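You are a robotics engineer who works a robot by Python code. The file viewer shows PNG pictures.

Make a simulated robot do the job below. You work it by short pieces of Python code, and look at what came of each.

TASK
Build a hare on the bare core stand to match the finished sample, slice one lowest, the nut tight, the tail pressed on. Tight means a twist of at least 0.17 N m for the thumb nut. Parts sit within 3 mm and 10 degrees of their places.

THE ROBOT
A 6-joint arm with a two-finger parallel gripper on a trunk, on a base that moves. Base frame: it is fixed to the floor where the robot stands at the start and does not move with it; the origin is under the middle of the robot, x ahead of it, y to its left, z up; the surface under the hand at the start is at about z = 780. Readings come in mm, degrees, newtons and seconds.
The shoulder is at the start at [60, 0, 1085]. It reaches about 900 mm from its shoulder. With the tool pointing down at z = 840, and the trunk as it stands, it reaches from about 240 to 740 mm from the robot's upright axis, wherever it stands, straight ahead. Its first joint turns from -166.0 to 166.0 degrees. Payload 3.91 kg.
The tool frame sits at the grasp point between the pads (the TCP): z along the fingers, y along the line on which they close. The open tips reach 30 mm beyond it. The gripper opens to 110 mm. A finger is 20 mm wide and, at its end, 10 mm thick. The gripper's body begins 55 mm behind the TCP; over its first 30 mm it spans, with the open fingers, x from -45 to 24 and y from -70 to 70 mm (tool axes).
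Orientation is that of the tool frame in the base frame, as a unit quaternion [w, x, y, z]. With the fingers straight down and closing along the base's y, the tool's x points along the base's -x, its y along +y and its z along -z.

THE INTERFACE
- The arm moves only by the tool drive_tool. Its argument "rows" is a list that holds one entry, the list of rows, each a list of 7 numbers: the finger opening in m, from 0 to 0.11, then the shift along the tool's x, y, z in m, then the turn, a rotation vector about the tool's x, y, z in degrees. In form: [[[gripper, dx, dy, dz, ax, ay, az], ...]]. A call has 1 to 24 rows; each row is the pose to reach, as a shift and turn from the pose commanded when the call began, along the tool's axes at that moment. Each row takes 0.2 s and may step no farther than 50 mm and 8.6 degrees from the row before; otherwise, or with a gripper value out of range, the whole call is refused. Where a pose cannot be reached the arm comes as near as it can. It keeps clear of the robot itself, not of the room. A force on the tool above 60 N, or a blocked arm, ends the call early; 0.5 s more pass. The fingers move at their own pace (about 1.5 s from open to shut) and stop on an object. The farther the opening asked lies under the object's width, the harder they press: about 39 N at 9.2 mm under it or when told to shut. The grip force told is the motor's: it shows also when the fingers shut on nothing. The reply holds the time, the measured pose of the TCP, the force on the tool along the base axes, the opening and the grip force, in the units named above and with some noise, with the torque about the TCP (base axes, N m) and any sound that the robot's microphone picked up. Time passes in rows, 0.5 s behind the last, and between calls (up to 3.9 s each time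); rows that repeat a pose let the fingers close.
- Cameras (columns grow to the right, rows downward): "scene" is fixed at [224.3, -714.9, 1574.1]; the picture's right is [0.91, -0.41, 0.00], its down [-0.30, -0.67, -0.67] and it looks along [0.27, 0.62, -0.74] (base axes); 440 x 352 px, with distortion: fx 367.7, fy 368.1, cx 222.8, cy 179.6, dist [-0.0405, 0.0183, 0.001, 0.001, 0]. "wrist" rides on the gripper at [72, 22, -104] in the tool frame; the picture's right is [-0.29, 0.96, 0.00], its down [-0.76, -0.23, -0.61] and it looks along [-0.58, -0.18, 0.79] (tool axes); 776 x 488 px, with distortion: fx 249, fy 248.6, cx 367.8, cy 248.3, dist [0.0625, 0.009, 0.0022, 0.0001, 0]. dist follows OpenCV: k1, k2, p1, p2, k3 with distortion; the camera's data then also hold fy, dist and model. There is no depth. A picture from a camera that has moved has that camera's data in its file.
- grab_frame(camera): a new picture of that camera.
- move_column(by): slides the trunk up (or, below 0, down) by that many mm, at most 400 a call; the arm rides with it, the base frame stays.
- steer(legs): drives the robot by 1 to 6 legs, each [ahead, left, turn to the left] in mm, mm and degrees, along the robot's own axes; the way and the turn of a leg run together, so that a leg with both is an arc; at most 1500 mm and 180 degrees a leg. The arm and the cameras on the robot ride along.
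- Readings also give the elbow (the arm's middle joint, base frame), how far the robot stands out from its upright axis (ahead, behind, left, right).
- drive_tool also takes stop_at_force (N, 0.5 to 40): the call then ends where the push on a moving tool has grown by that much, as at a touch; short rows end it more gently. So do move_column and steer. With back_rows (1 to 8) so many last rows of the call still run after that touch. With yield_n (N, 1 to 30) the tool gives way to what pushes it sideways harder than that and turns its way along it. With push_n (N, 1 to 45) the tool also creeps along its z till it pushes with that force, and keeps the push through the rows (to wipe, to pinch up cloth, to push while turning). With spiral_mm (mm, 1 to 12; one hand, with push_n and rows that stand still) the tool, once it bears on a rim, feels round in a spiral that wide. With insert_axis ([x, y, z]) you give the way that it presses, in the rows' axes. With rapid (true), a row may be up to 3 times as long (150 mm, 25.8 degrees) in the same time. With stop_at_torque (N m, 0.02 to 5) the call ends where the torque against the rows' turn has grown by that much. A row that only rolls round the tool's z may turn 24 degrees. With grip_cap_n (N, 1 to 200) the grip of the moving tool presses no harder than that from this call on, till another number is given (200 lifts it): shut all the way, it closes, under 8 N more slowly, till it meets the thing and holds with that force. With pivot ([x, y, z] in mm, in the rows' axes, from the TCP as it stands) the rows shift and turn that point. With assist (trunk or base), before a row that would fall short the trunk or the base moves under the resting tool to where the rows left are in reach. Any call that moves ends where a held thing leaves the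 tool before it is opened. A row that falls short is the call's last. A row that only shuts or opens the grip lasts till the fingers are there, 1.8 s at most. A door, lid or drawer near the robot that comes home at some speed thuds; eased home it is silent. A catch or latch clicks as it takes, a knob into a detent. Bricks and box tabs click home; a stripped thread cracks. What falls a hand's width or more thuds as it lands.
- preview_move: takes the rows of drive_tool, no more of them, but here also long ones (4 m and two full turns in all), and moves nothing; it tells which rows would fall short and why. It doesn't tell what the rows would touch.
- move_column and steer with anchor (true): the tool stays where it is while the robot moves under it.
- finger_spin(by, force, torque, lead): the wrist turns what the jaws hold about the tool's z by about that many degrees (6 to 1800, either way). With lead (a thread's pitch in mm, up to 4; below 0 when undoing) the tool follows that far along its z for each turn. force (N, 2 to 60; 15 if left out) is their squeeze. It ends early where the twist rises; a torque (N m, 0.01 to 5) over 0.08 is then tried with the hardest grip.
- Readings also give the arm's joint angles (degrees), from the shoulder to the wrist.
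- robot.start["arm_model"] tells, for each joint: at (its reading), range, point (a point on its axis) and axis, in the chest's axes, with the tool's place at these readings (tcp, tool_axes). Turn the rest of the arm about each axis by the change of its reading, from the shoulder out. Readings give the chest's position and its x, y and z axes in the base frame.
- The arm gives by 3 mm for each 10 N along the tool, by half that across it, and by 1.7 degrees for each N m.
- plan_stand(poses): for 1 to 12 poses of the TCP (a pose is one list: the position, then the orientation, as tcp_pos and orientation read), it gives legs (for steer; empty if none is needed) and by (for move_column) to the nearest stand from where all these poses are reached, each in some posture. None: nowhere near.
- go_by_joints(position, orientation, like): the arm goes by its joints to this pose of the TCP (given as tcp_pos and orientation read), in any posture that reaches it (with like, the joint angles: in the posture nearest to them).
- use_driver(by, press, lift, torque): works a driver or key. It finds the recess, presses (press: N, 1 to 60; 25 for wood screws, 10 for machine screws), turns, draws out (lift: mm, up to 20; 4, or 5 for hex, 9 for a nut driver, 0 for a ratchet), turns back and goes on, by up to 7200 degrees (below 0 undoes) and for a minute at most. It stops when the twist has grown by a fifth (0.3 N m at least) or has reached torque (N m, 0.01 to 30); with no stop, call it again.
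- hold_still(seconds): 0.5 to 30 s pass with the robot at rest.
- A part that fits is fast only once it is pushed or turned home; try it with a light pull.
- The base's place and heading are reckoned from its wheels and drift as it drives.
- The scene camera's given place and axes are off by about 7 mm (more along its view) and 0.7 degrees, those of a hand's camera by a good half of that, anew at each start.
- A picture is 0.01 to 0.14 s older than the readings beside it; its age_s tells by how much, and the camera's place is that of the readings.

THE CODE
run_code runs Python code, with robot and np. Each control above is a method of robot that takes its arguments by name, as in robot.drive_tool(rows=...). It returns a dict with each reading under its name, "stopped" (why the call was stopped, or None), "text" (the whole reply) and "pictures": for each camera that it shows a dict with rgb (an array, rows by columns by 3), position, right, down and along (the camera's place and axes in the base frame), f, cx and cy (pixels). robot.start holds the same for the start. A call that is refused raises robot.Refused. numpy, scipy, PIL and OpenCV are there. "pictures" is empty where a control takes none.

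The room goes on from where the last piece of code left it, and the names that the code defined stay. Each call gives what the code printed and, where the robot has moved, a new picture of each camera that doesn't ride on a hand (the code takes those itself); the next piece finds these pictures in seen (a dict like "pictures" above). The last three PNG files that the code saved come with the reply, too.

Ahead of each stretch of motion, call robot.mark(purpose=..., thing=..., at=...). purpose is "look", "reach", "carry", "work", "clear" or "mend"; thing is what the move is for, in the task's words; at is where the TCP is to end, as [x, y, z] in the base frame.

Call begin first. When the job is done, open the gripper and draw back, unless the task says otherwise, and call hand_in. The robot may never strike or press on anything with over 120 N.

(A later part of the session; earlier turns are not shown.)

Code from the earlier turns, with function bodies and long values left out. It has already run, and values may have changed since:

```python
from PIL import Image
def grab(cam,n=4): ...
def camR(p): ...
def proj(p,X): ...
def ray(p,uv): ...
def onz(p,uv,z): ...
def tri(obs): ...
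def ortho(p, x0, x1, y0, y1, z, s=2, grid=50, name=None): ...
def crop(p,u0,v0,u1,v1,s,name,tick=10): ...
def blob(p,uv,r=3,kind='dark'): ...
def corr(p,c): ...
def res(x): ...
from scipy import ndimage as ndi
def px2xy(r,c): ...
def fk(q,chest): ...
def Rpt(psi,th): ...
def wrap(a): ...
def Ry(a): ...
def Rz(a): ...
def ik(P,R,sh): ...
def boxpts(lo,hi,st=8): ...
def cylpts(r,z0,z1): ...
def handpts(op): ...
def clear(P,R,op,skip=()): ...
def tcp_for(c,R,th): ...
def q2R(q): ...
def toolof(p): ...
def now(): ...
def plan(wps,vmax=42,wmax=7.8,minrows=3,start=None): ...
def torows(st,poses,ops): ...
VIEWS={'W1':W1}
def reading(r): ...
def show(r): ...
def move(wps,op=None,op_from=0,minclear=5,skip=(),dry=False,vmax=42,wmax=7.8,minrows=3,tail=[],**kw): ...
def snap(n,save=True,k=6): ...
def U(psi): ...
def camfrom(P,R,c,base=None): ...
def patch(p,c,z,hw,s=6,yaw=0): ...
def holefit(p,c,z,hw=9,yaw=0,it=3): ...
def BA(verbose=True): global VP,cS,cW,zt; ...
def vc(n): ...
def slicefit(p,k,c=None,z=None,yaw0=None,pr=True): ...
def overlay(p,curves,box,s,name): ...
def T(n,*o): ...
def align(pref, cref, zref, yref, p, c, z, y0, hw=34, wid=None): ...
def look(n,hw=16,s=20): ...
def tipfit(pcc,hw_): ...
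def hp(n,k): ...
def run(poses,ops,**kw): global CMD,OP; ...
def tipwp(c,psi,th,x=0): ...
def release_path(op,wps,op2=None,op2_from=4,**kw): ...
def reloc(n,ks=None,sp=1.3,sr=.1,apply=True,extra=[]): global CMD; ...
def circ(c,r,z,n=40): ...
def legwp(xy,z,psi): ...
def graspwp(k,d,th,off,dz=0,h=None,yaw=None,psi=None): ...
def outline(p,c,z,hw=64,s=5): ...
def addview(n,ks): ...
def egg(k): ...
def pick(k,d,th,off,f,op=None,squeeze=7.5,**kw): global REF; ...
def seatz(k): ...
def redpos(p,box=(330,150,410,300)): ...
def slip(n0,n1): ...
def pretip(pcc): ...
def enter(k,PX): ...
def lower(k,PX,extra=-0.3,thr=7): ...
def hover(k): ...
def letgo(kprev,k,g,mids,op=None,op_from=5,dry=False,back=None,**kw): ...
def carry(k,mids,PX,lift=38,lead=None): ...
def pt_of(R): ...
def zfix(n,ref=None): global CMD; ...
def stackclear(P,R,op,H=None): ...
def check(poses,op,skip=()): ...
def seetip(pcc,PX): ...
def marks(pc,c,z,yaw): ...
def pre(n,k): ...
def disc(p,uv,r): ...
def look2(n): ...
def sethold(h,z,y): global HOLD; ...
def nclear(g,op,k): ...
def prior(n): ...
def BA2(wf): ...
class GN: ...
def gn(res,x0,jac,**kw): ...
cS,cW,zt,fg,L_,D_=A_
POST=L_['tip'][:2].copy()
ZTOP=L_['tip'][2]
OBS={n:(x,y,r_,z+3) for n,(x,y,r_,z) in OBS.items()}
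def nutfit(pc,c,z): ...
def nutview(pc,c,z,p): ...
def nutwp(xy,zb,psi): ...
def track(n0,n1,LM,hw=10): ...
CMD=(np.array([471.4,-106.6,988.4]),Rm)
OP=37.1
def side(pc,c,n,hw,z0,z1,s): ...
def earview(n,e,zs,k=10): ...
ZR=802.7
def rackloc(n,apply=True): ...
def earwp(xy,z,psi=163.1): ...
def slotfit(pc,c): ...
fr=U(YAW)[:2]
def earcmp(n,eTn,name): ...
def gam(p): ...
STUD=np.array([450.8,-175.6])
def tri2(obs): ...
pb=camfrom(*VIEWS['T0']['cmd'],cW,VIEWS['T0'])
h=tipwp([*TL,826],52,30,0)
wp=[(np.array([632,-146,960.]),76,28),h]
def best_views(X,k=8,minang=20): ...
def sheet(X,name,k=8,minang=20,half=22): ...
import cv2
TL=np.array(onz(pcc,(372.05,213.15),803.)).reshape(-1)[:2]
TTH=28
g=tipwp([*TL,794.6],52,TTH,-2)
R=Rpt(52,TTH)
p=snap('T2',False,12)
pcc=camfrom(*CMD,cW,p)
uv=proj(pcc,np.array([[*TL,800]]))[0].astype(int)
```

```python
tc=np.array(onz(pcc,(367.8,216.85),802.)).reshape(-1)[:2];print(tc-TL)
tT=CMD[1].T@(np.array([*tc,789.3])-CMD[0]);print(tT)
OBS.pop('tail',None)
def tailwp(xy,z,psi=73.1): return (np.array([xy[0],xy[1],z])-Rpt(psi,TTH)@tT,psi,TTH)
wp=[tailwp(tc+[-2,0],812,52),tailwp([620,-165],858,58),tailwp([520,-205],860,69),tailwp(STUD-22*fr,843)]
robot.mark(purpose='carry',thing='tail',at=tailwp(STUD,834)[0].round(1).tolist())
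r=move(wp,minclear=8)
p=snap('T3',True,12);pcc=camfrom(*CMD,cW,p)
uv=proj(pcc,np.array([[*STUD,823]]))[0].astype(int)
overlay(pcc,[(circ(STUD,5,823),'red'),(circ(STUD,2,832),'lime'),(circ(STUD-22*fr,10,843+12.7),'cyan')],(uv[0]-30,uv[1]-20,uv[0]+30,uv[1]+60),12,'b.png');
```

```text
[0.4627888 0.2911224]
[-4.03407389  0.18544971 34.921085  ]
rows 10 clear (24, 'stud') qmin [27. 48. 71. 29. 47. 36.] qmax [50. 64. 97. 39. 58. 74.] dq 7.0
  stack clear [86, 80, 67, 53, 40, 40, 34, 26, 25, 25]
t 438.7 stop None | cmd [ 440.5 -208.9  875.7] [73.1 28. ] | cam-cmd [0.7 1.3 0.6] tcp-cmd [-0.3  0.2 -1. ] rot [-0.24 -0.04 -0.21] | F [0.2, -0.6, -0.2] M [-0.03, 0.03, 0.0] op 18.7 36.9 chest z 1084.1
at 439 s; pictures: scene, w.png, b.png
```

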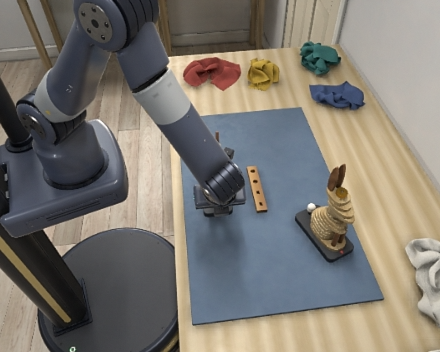

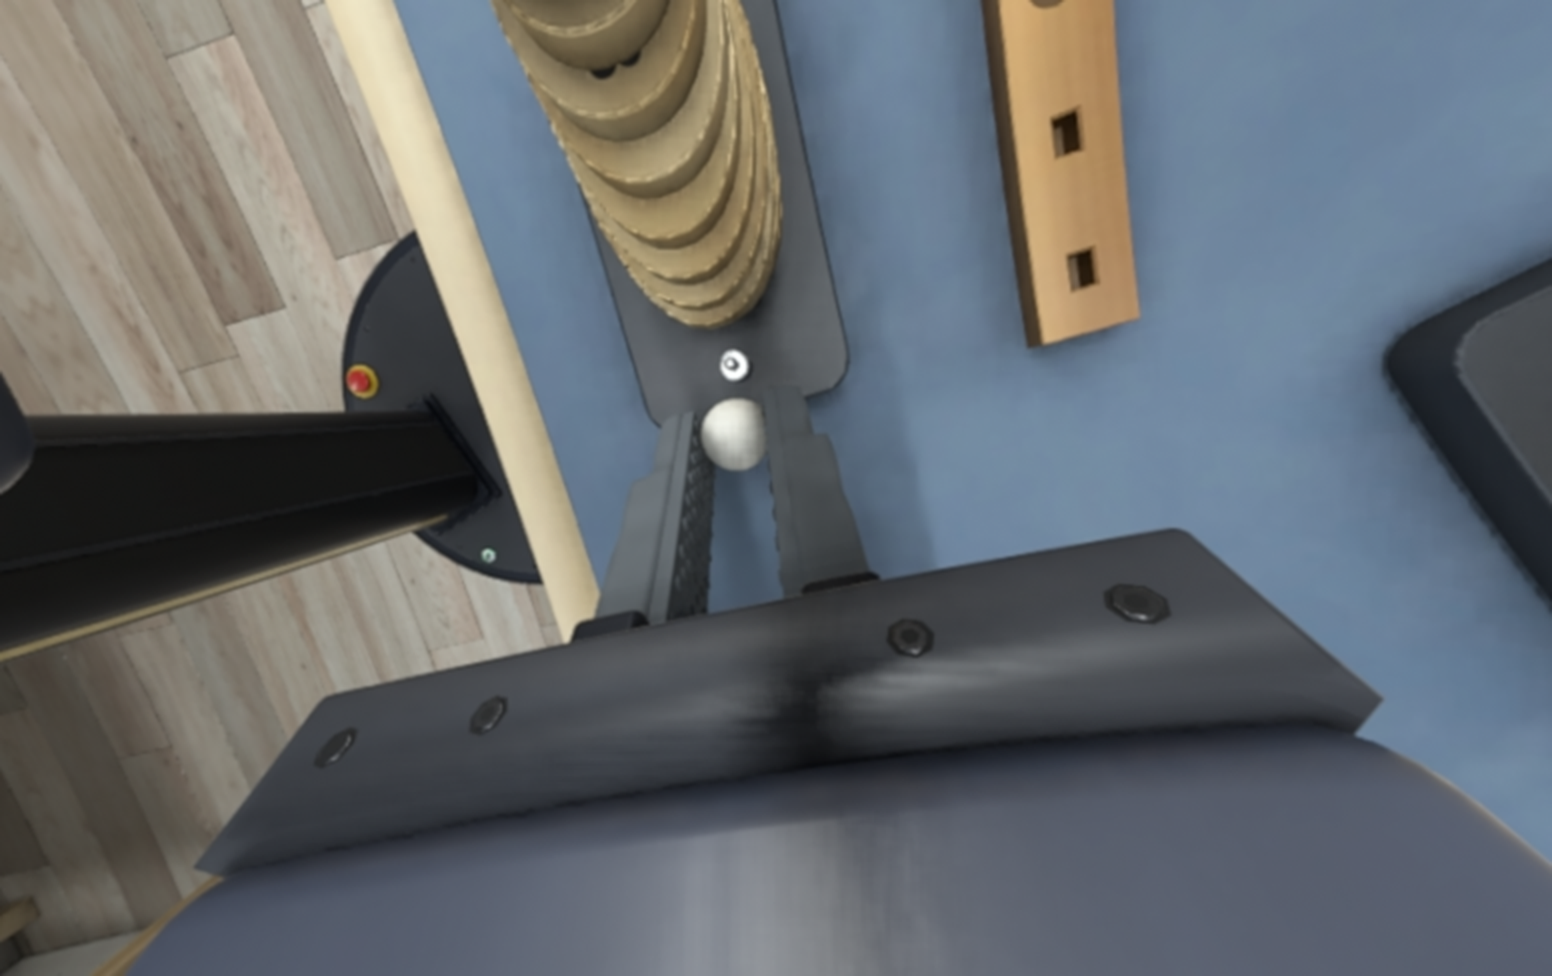

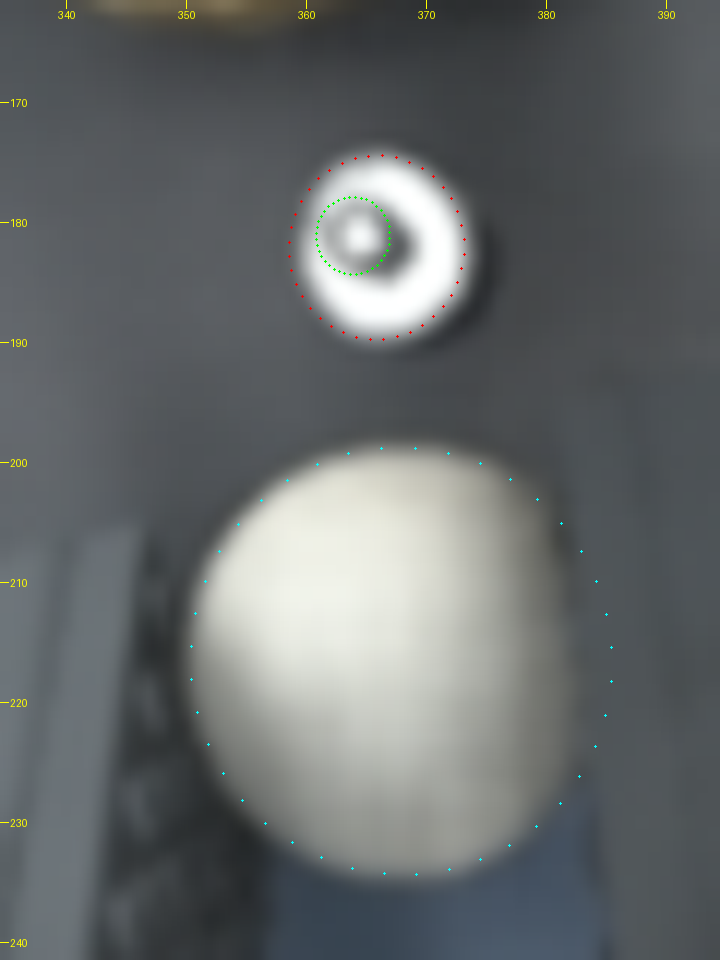

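```python
ST=np.array(onz(pcc,(366.55,182.1),823.)).reshape(-1)[:2];print(ST-STUD)
r=move([tailwp(ST-6*fr,842),tailwp(ST,838.5)],vmax=12,minclear=3,skip=('stud',))
p=snap('T4',True,12);pc4=camfrom(*CMD,cW,p);pc3=camfrom(*VIEWS['T3']['cmd'],cW,VIEWS['T3'])
```

```text
[ 0.42652937 -0.20555527]
rows 5 clear (16, 'hearFr') qmin [48. 48. 98. 29. 52. 36.] qmax [50. 48. 99. 31. 54. 36.] dq 1.0
  stack clear [23, 18, 12, 8, 7]
t 439.9 stop None | cmd [ 447.3 -188.   871.2] [73.1 28. ] | cam-cmd [ 1.7  0.5 -0.3] tcp-cmd [-0.3 -0.2 -0.4] rot [-0.13 -0.03 -0.23] | F [-0.6, 0.1, 0.0] M [0.0, 0.0, -0.03] op 18.7 36.9 chest z 1084.1
at 440 s; pictures: scene, w.png
```

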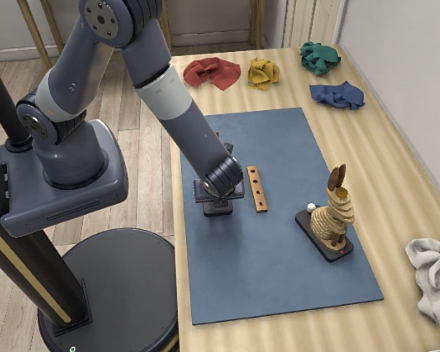

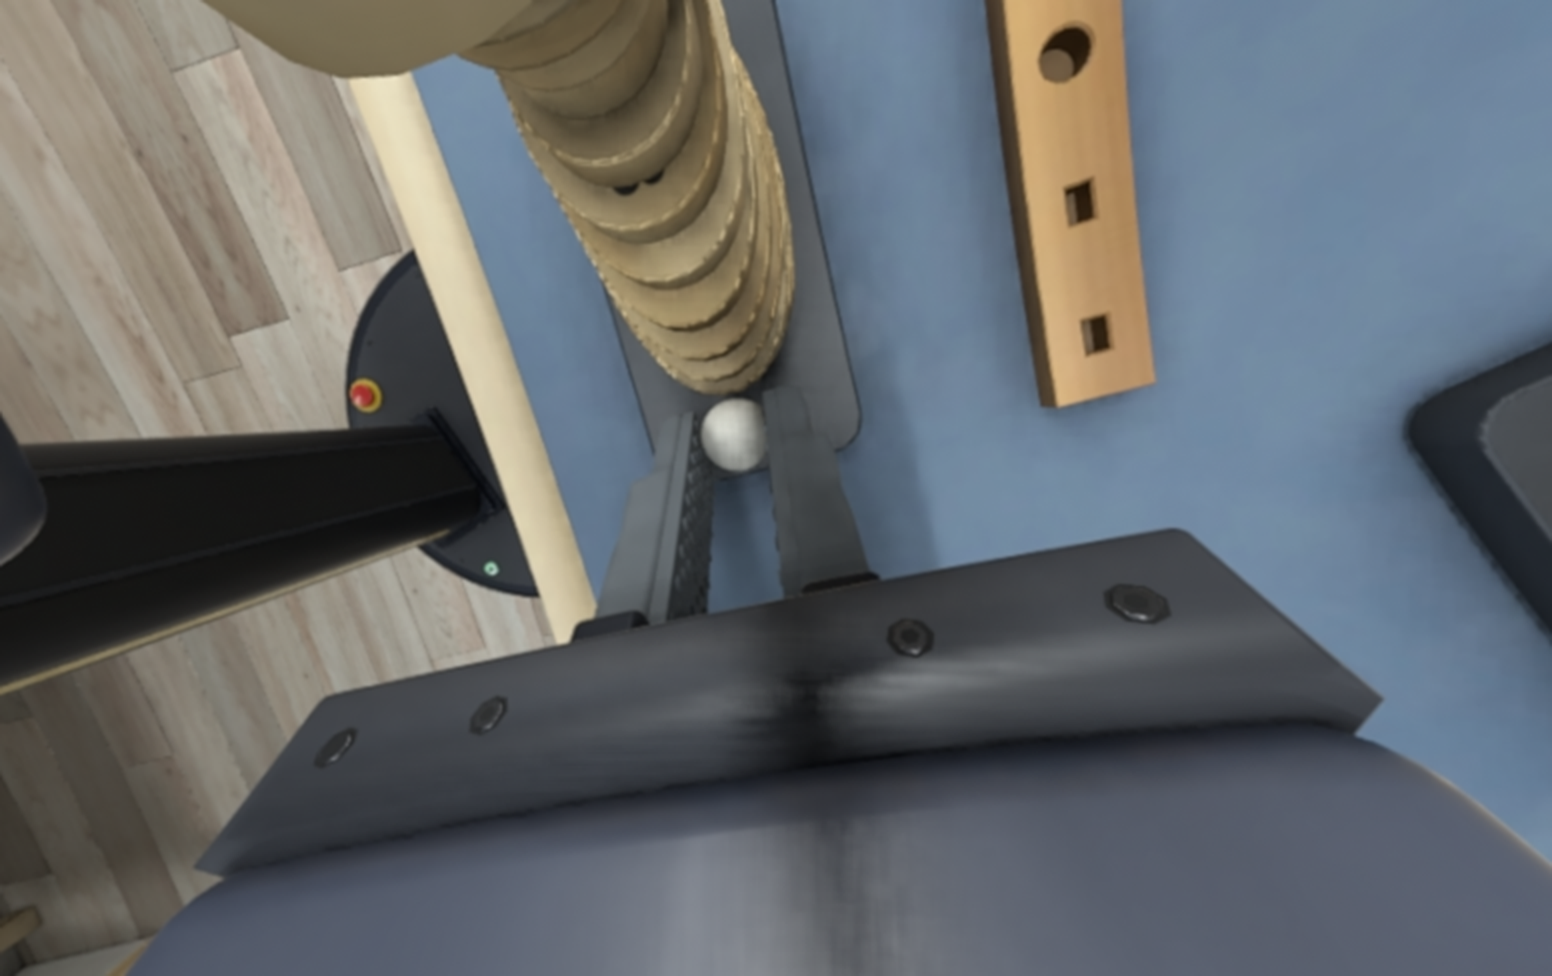

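```python
LM=[np.array([561,-209.8,ZR]),np.array([572.4,-171.5,ZR]),np.array([*(STUD+14*fr),837.])]
d=track('T3','T4',LM,8);print(d)
```

```text
mark [ 561. -210.  803.] [0.  0.5] 1.0
  mark [ 572. -172.  803.] [0.1 0.6] 1.0
  mark [ 455. -162.  837.] [4.  0.8] 0.54
[0.05 0.55]
at 440 s; pictures: none, as the robot has not moved
```

```python
ST=ST+[0.1,0.5]
robot.mark(purpose='work',thing='tail',at=tailwp(ST,823)[0].round(1).tolist())
r=move([tailwp(ST,836.5),tailwp(ST,820)],vmax=2.2,minrows=1,stop_at_force=7,minclear=3,skip=('stud',))
print('tail bottom cmd',(CMD[0]+CMD[1]@tT).round(1))
p=snap('T5',True,8)
print(track('T3','T5',LM[:2],8))
```

```text
rows 11 clear (14, 'hearFr') qmin [48. 48. 99. 31. 50. 34.] qmax [48. 51. 99. 32. 52. 36.] dq 0.0
  stack clear [6, 6, 6, 6, 4, 3, 2, 2, 2, 2, 2]
t 442.6 stop stopped in row 11: the force on the tool changed by as much as was asked; the commanded pose now lies on the row's line, as far along as the tool got | cmd [ 447.4 -187.5  855.2] [73.1 28. ] | cam-cmd [ 0.3 -0.1  1.4] tcp-cmd [-0.2 -0.2 -0.4] rot [-0.04 -0.02 -0.37] | F [-1.0, -0.3, 1.6] M [0.09, 0.05, -0.02] op 18.7 36.7 chest z 1084.1
   > heard: snap
   > stopped in row 11: the force on the tool changed by as much as was asked; the commanded pose now lies on the row's line, as far along as the tool got
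tail bottom cmd [ 451.3 -175.3  822.5]
  mark [ 561. -210.  803.] [-0.3  0.8] 0.99
  mark [ 572. -172.  803.] [-0.4  0.7] 1.0
[-0.35  0.75]
at 443 s; pictures: scene, w.png
```

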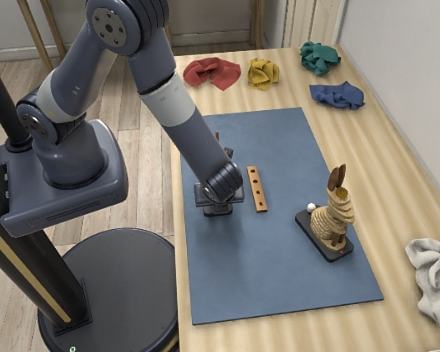

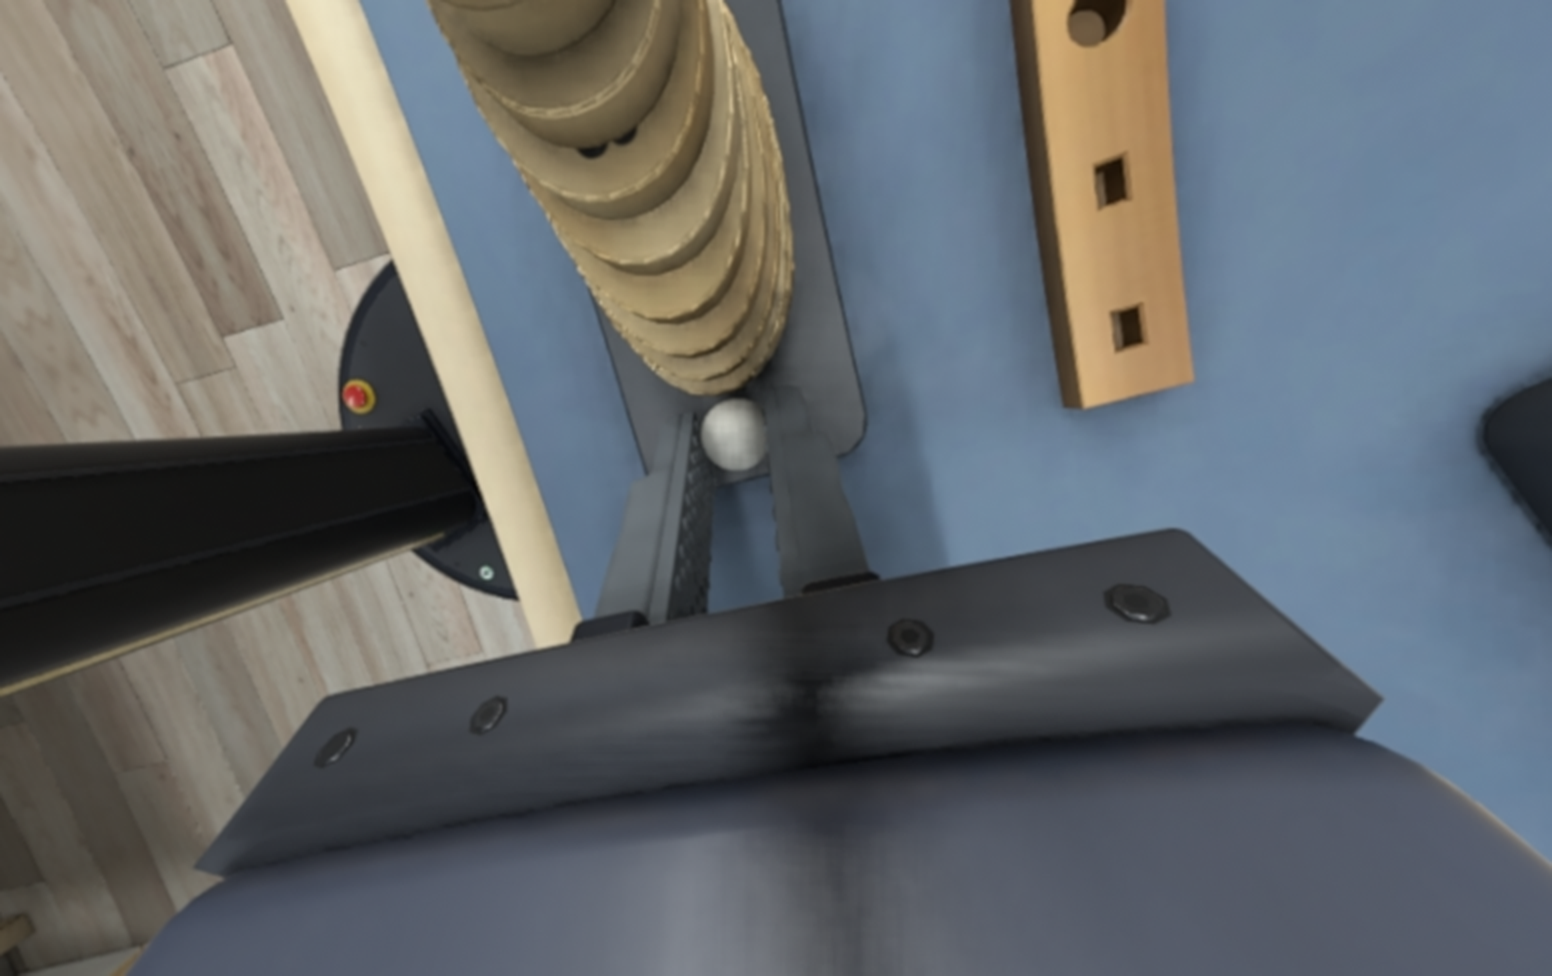

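```python
Pn,Rn=CMD[0].copy(),CMD[1].copy()
f3=np.array([*fr,0])
pp=lambda dz:(Pn+[0,0,dz]-0.17*min(dz,0)*f3,Rn)
r=run([pp(-1.5),pp(-3),pp(-3.8),pp(-3.8)],[OP]*4)
snap('T6',False,8);print(track('T5','T6',LM[:2],8))
r=run([pp(-1.5),pp(0.4),pp(1.2),pp(1.2),pp(1.2)],[OP]*5)
snap('T7',False,8);print(track('T5','T7',LM[:2],8))
```

```text
t 443.5 stop None | cmd [ 447.6 -186.9  851.4] [73.1 28. ] | cam-cmd [ 1.2 -0.8  4.5] tcp-cmd [-0.5 -0.9  3.4] rot [ 0.2  -0.04 -0.33] | F [-0.6, 1.9, 14.4] M [0.16, 0.01, -0.05] op 18.7 36.9 chest z 1084.5
  mark [ 561. -210.  803.] [-2.   1.3] 1.0
  mark [ 572. -172.  803.] [-2.3  0.4] 1.0
[-2.15  0.85]
t 444.6 stop None | cmd [ 447.4 -187.5  856.4] [73.1 28. ] | cam-cmd [-0.4  1.   1.4] tcp-cmd [-0.2 -0.3 -1.6] rot [-0.04 -0.02 -0.36] | F [1.3, 3.1, -1.2] M [0.06, -0.03, -0.08] op 18.7 36.6 chest z 1084.6
   > mean force: [0.31, 3.28, -1.97]
  mark [ 561. -210.  803.] [ 0.5 -0.1] 1.0
  mark [ 572. -172.  803.] [0.6 0.2] 1.0
[0.55 0.05]
at 445 s; pictures: scene
```

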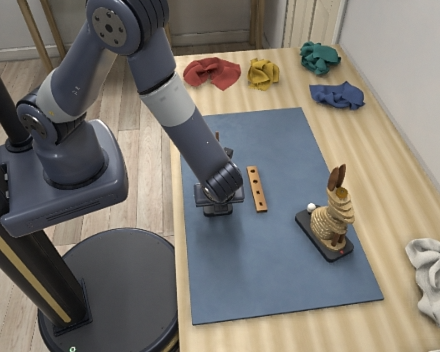

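```python
fin=(np.array([548,-190,1040.]),100,24)
robot.mark(purpose='clear',thing='tail',at=fin[0].round(1).tolist())
OBS['htail']=(ST[0],ST[1],10,841)
CMD0=CMD; CMD=(Pn+[0,0,0.3],Rn)
wp=[(Pn-16*f3+[0,0,30],73.1,28),(np.array([462,-228,955.]),78,27),fin]
st,poses=plan(wp,42,7.8,3,start=CMD); ok,cl=check(poses,34,('stud',)); print([clear(P,R,34,('stud',)) for P,R in poses])
CMD=CMD0
assert ok and cl[0]>=3
pn=(Pn+[0,0,0.3],Rn)
r=run([pn,pn]+poses,[OP,34]+[34]*len(poses))
p=snap('F',True,12)
ps=grab('scene',24)
J=Image.new('RGB',(1600,1000));J.paste(Image.fromarray(ps['rgb']).crop((180,120,250,220)).resize((700,1000),Image.BICUBIC),(0,0));J.paste(Image.fromarray(ps['rgb']).crop((280,160,370,260)).resize((900,1000),Image.BICUBIC),(700,0));J.save('b.png')
```

```text
rows 9 clear (6, 'htail') qmin [35. 39. 73. 17. 52. 35.] qmax [50. 49. 99. 31. 85. 42.] dq 6.0
  stack clear [11, 27, 52, 53, 48, 55, 66, 74, 76]
[(6, 'htail'), (24, 'htail'), (55, 'hearF'), (62, 'hearFr'), (56, 'hearFr'), (49, 'hearFr'), (47, 'hearFr'), (49, 'hearFr'), (51, 'hearFr')]
t 447.5 stop None | cmd [ 548. -190. 1040.] [100.  24.] | cam-cmd [ 1.  -0.4  1.1] tcp-cmd [-0.9 -0.9 -2.2] rot [-0.09 -0.01 -0.22] | F [-0.5, 0.7, -0.3] M [0.0, -0.01, -0.01] op 33.4 0.1 chest z 1084.6
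at 447 s; pictures: scene, w.png, b.png
```

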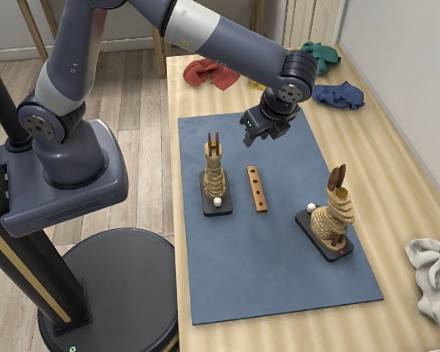

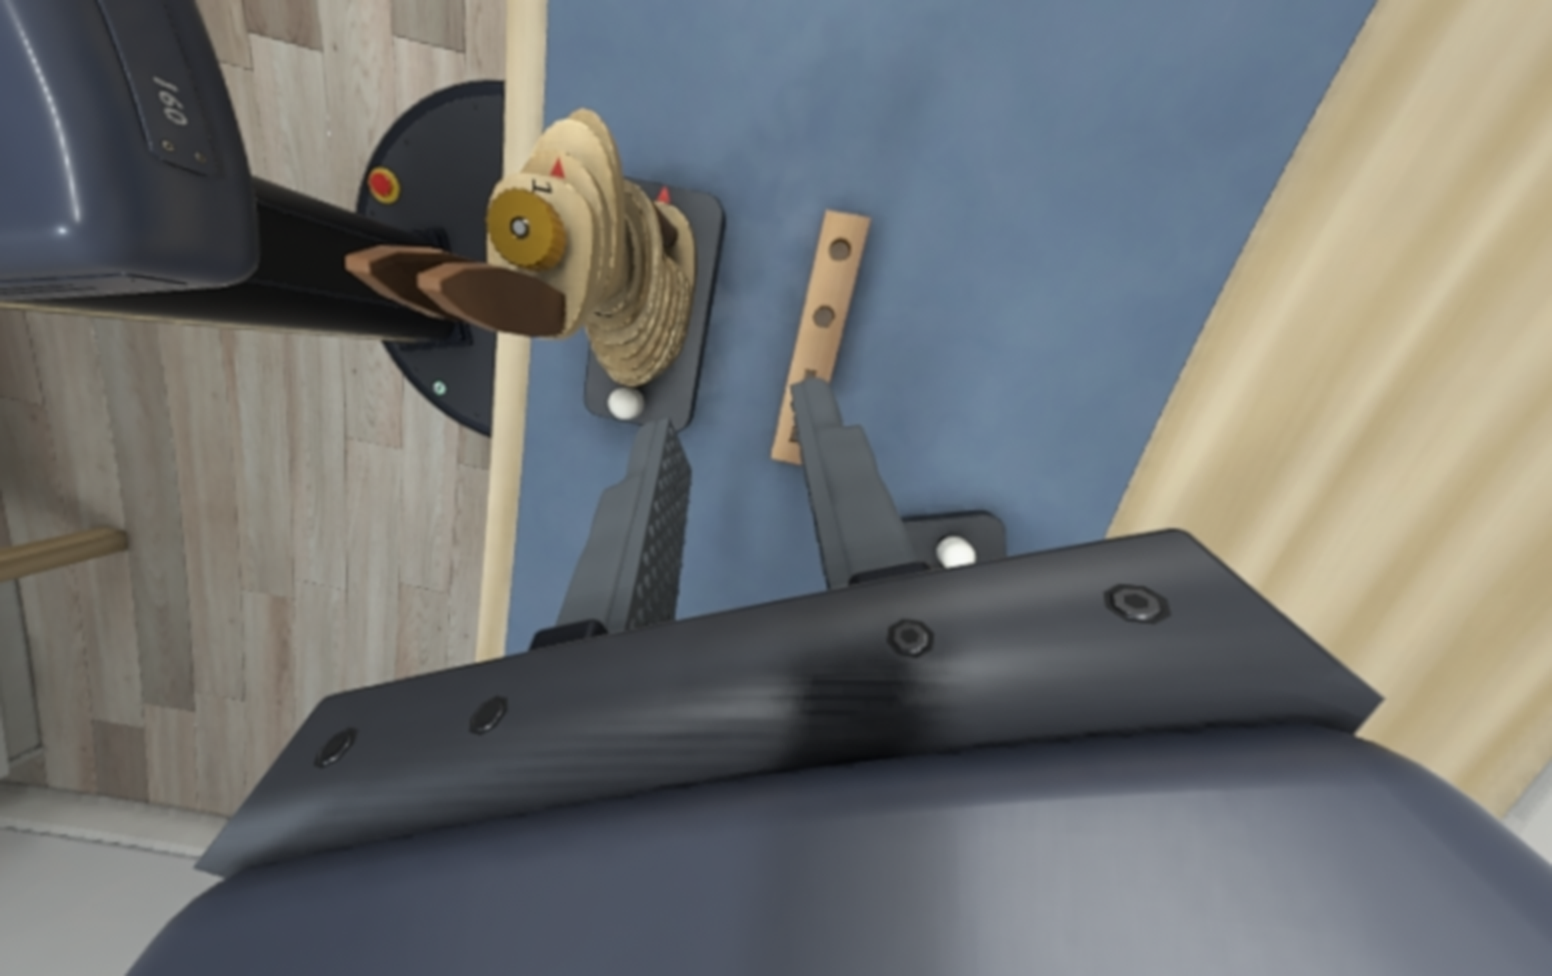

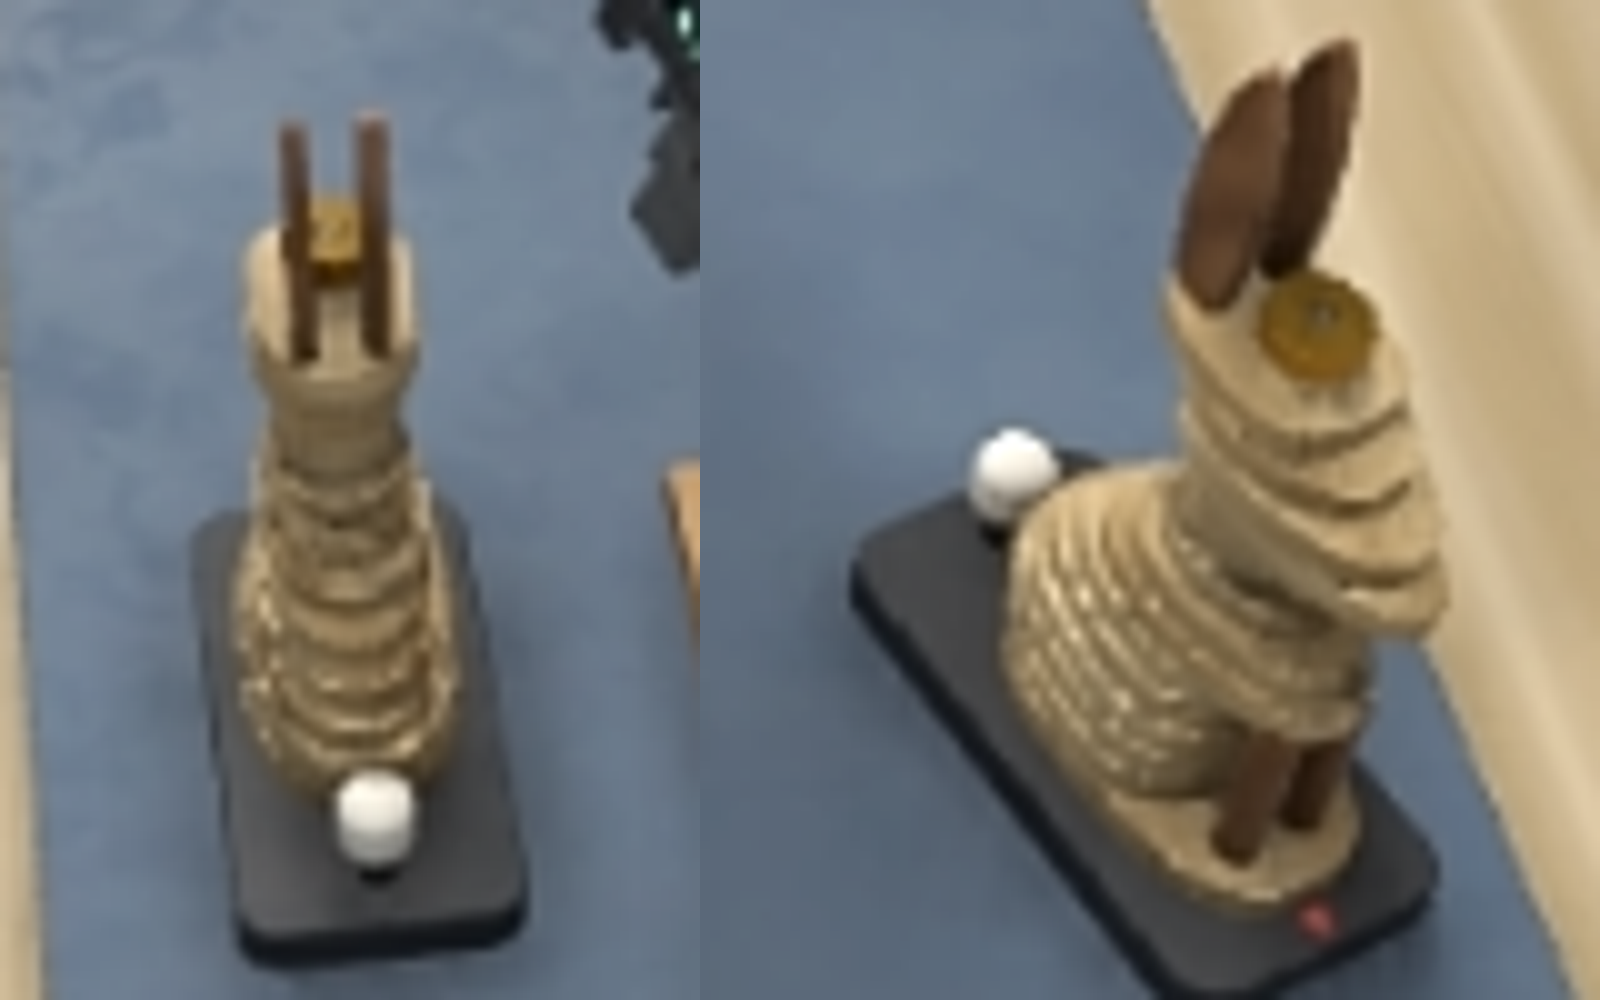

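```python
s0_=robot.start['pictures']['scene']['rgb']
J=Image.new('RGB',(1760,704));J.paste(Image.fromarray(s0_).resize((880,704),Image.LANCZOS),(0,0));J.paste(Image.fromarray(ps['rgb']).resize((880,704),Image.LANCZOS),(880,0));J.save('a.png')
pf=camfrom(*CMD,cW,VIEWS['F']); sc_=corr(dict(ps),cS)
def blob(im,uv,r):
    u,v=int(uv[0]),int(uv[1]);w=im[v-r:v+r+1,u-r:u+r+1].astype(float);m=(w[...,2]>165)&(w[...,0]>150)&(np.abs(w[...,0]-w[...,2])<22);c=ndi.center_of_mass(m);return (u-r+c[1],v-r+c[0])
for nm,uw,us in (('ours',(312.5,201.5),(217.5,201.7)),('sample',(477.7,277),(311.2,207.5))):
    print(nm,tri2([(pf,uw),(sc_,blob(ps['rgb'],us,7))]))
print('post',proj(pf,np.array([[*POST,ZTOP]])),(519.5/2-.5,228/2-.5))
print('ears',tri2([(pb,(196.2,198.8)),(pf,(354/2-.5,263/2-.5))]),tri2([(pb,(226.6,212.0)),(pf,(428/2-.5,280/2-.5))]))
```

```text
ours (array([ 451.02, -175.15,  833.2 ]), [np.float64(0.34), np.float64(0.34)])
sample (array([ 659.22, -290.6 ,  836.36]), [np.float64(0.28), np.float64(0.28)])
post [[260.63267194 114.99028009]] (259.25, 113.5)
ears (array([ 456.34, -127.84, 1029.58]), [np.float64(0.49), np.float64(0.49)]) (array([ 473.79, -133.07, 1029.62]), [np.float64(0.3), np.float64(0.3)])
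at 447 s; pictures: a.png
```

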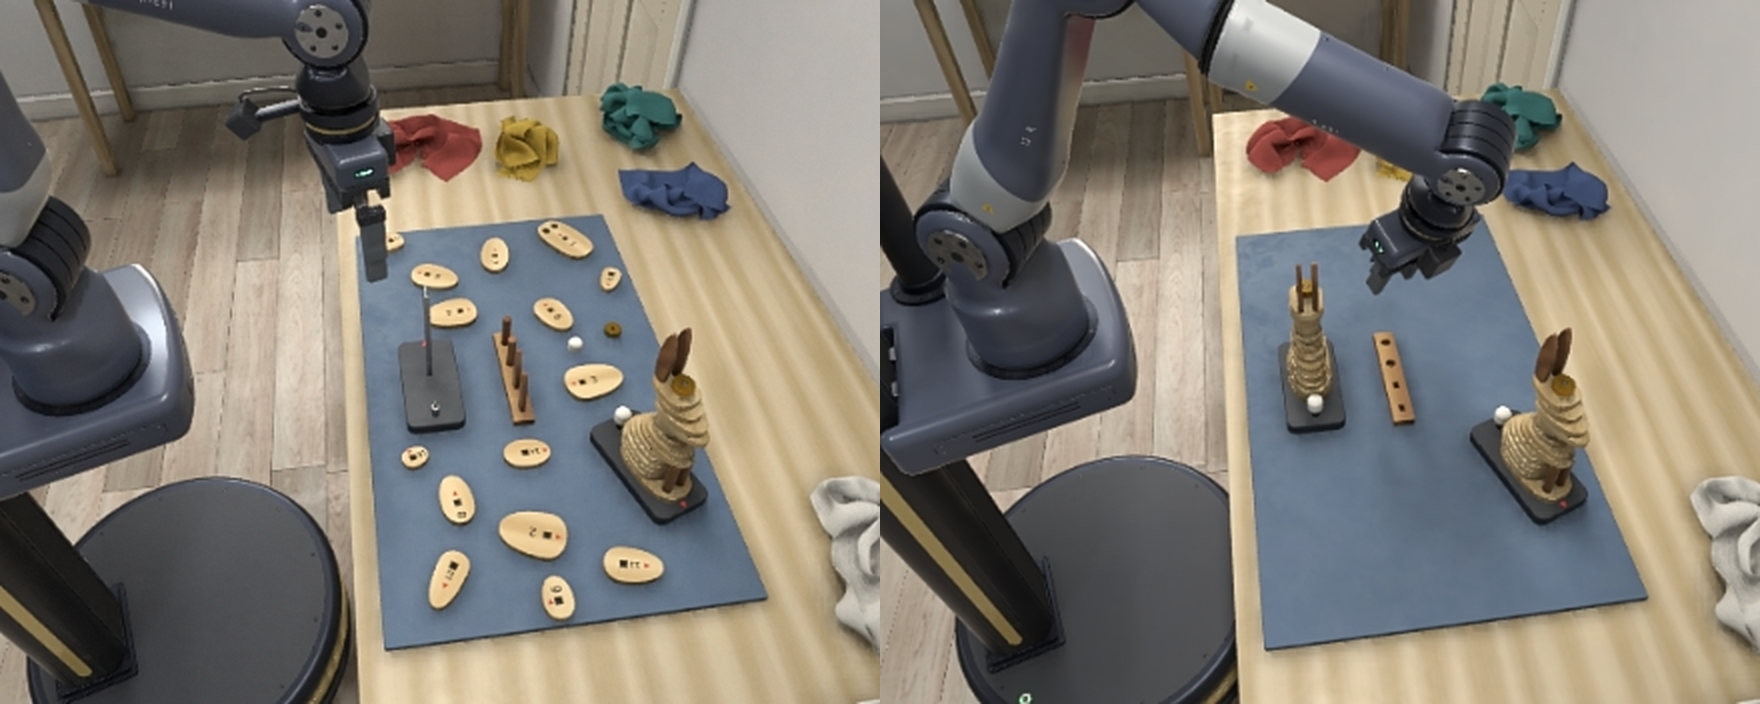

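```python
ps=grab('scene',40); sc_=corr(dict(ps),cS)
def view(pc,img,X,half=26):
    d=X-pc['position'];d/=np.linalg.norm(d);rt=np.cross(d,[0,0,1.]);rt/=np.linalg.norm(rt);up=np.cross(rt,d)
    a=(np.arange(600)+.5)/600*2*half-half;G=X+a[None,:,None]*rt-a[:,None,None]*up
    uv=proj(pc,G.reshape(-1,3)).reshape(600,600,2).astype(np.float32)
    print('angle',np.degrees(np.arccos(-d[2])).round(1))
    return Image.fromarray(cv2.remap((255*(img/255.)**.55).astype(np.uint8),uv[...,0],uv[...,1],cv2.INTER_CUBIC))
J=Image.new('RGB',(1800,600))
J.paste(view(sc_,ps['rgb'],np.array([451,-175.3,825.])),(0,0));J.paste(view(sc_,ps['rgb'],np.array([659.5,-289.5,825.])),(600,0));J.paste(view(sc_,s0_,np.array([451,-175.3,825.])),(1200,0));J.save('a.png')
sheet(np.array([659.5,-290,828.]),'b.png',half=19.9)
```

```text
angle 38.0
angle 39.0
angle 38.0
G14b 155 43
G3b 155 43
G3a 188 34
G14a 187 34
G13b 239 62
G2b 241 62
L1b 234 52
G13a 263 54
at 447 s; pictures: a.png, b.png
```

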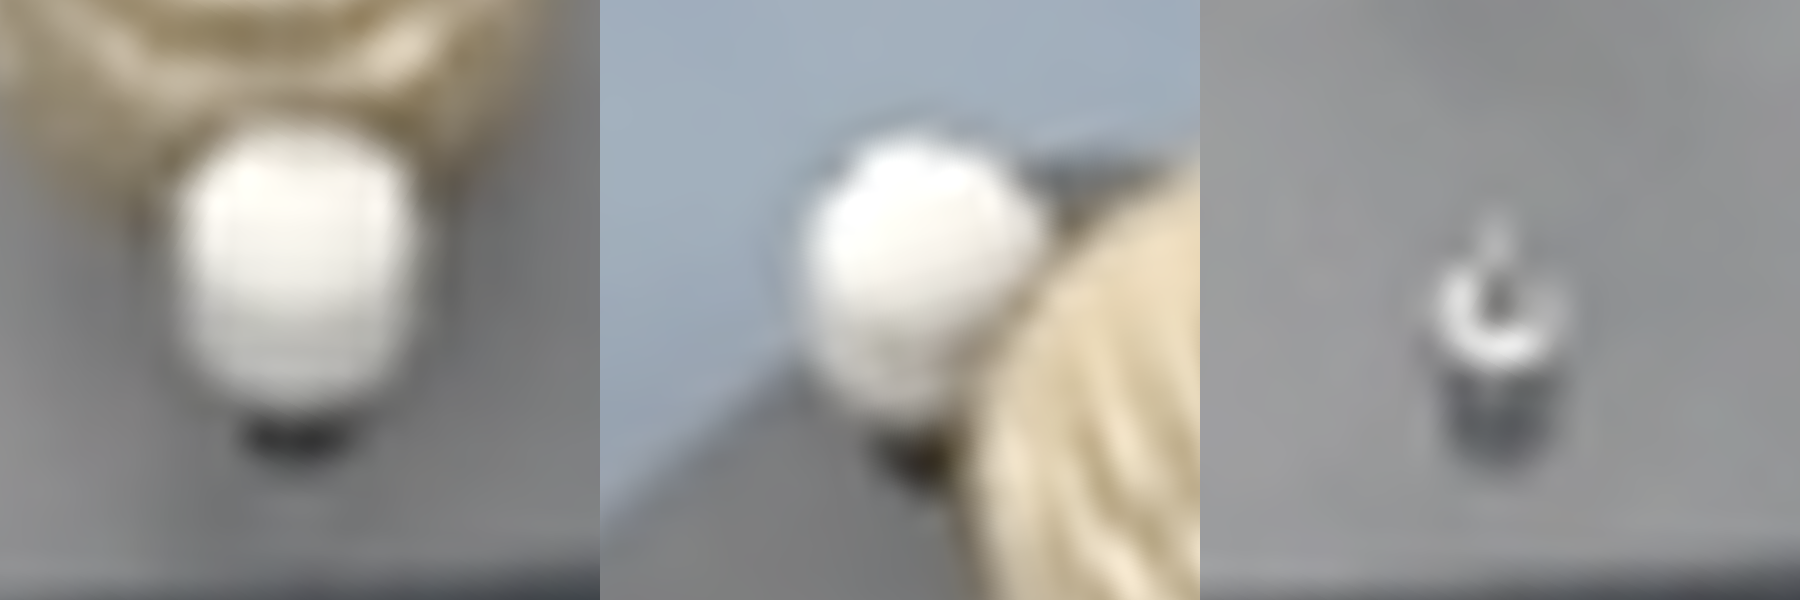

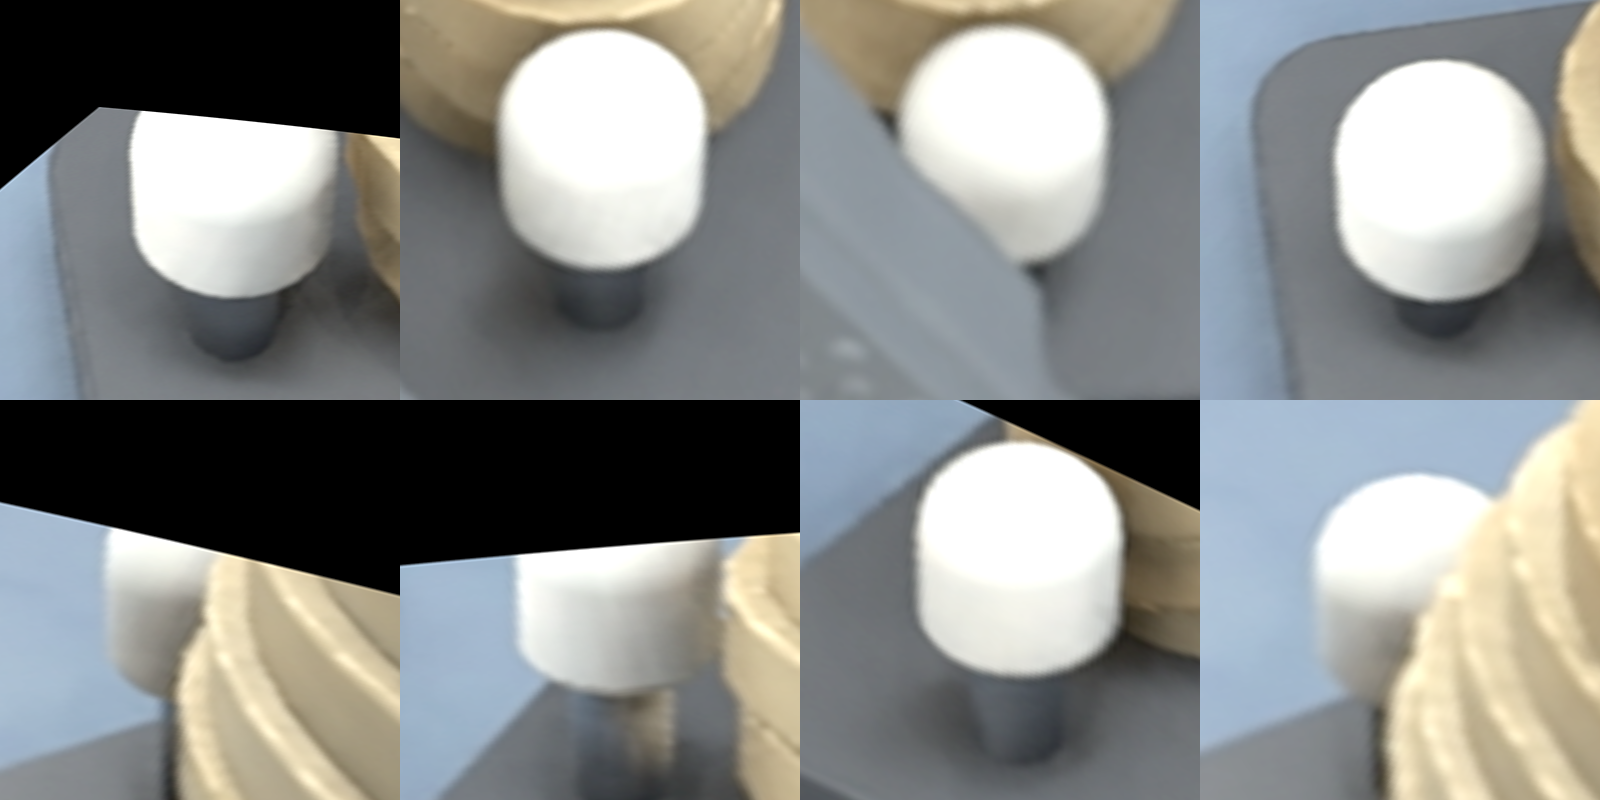

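Request:
hand_in()

```text
Handed in.
```

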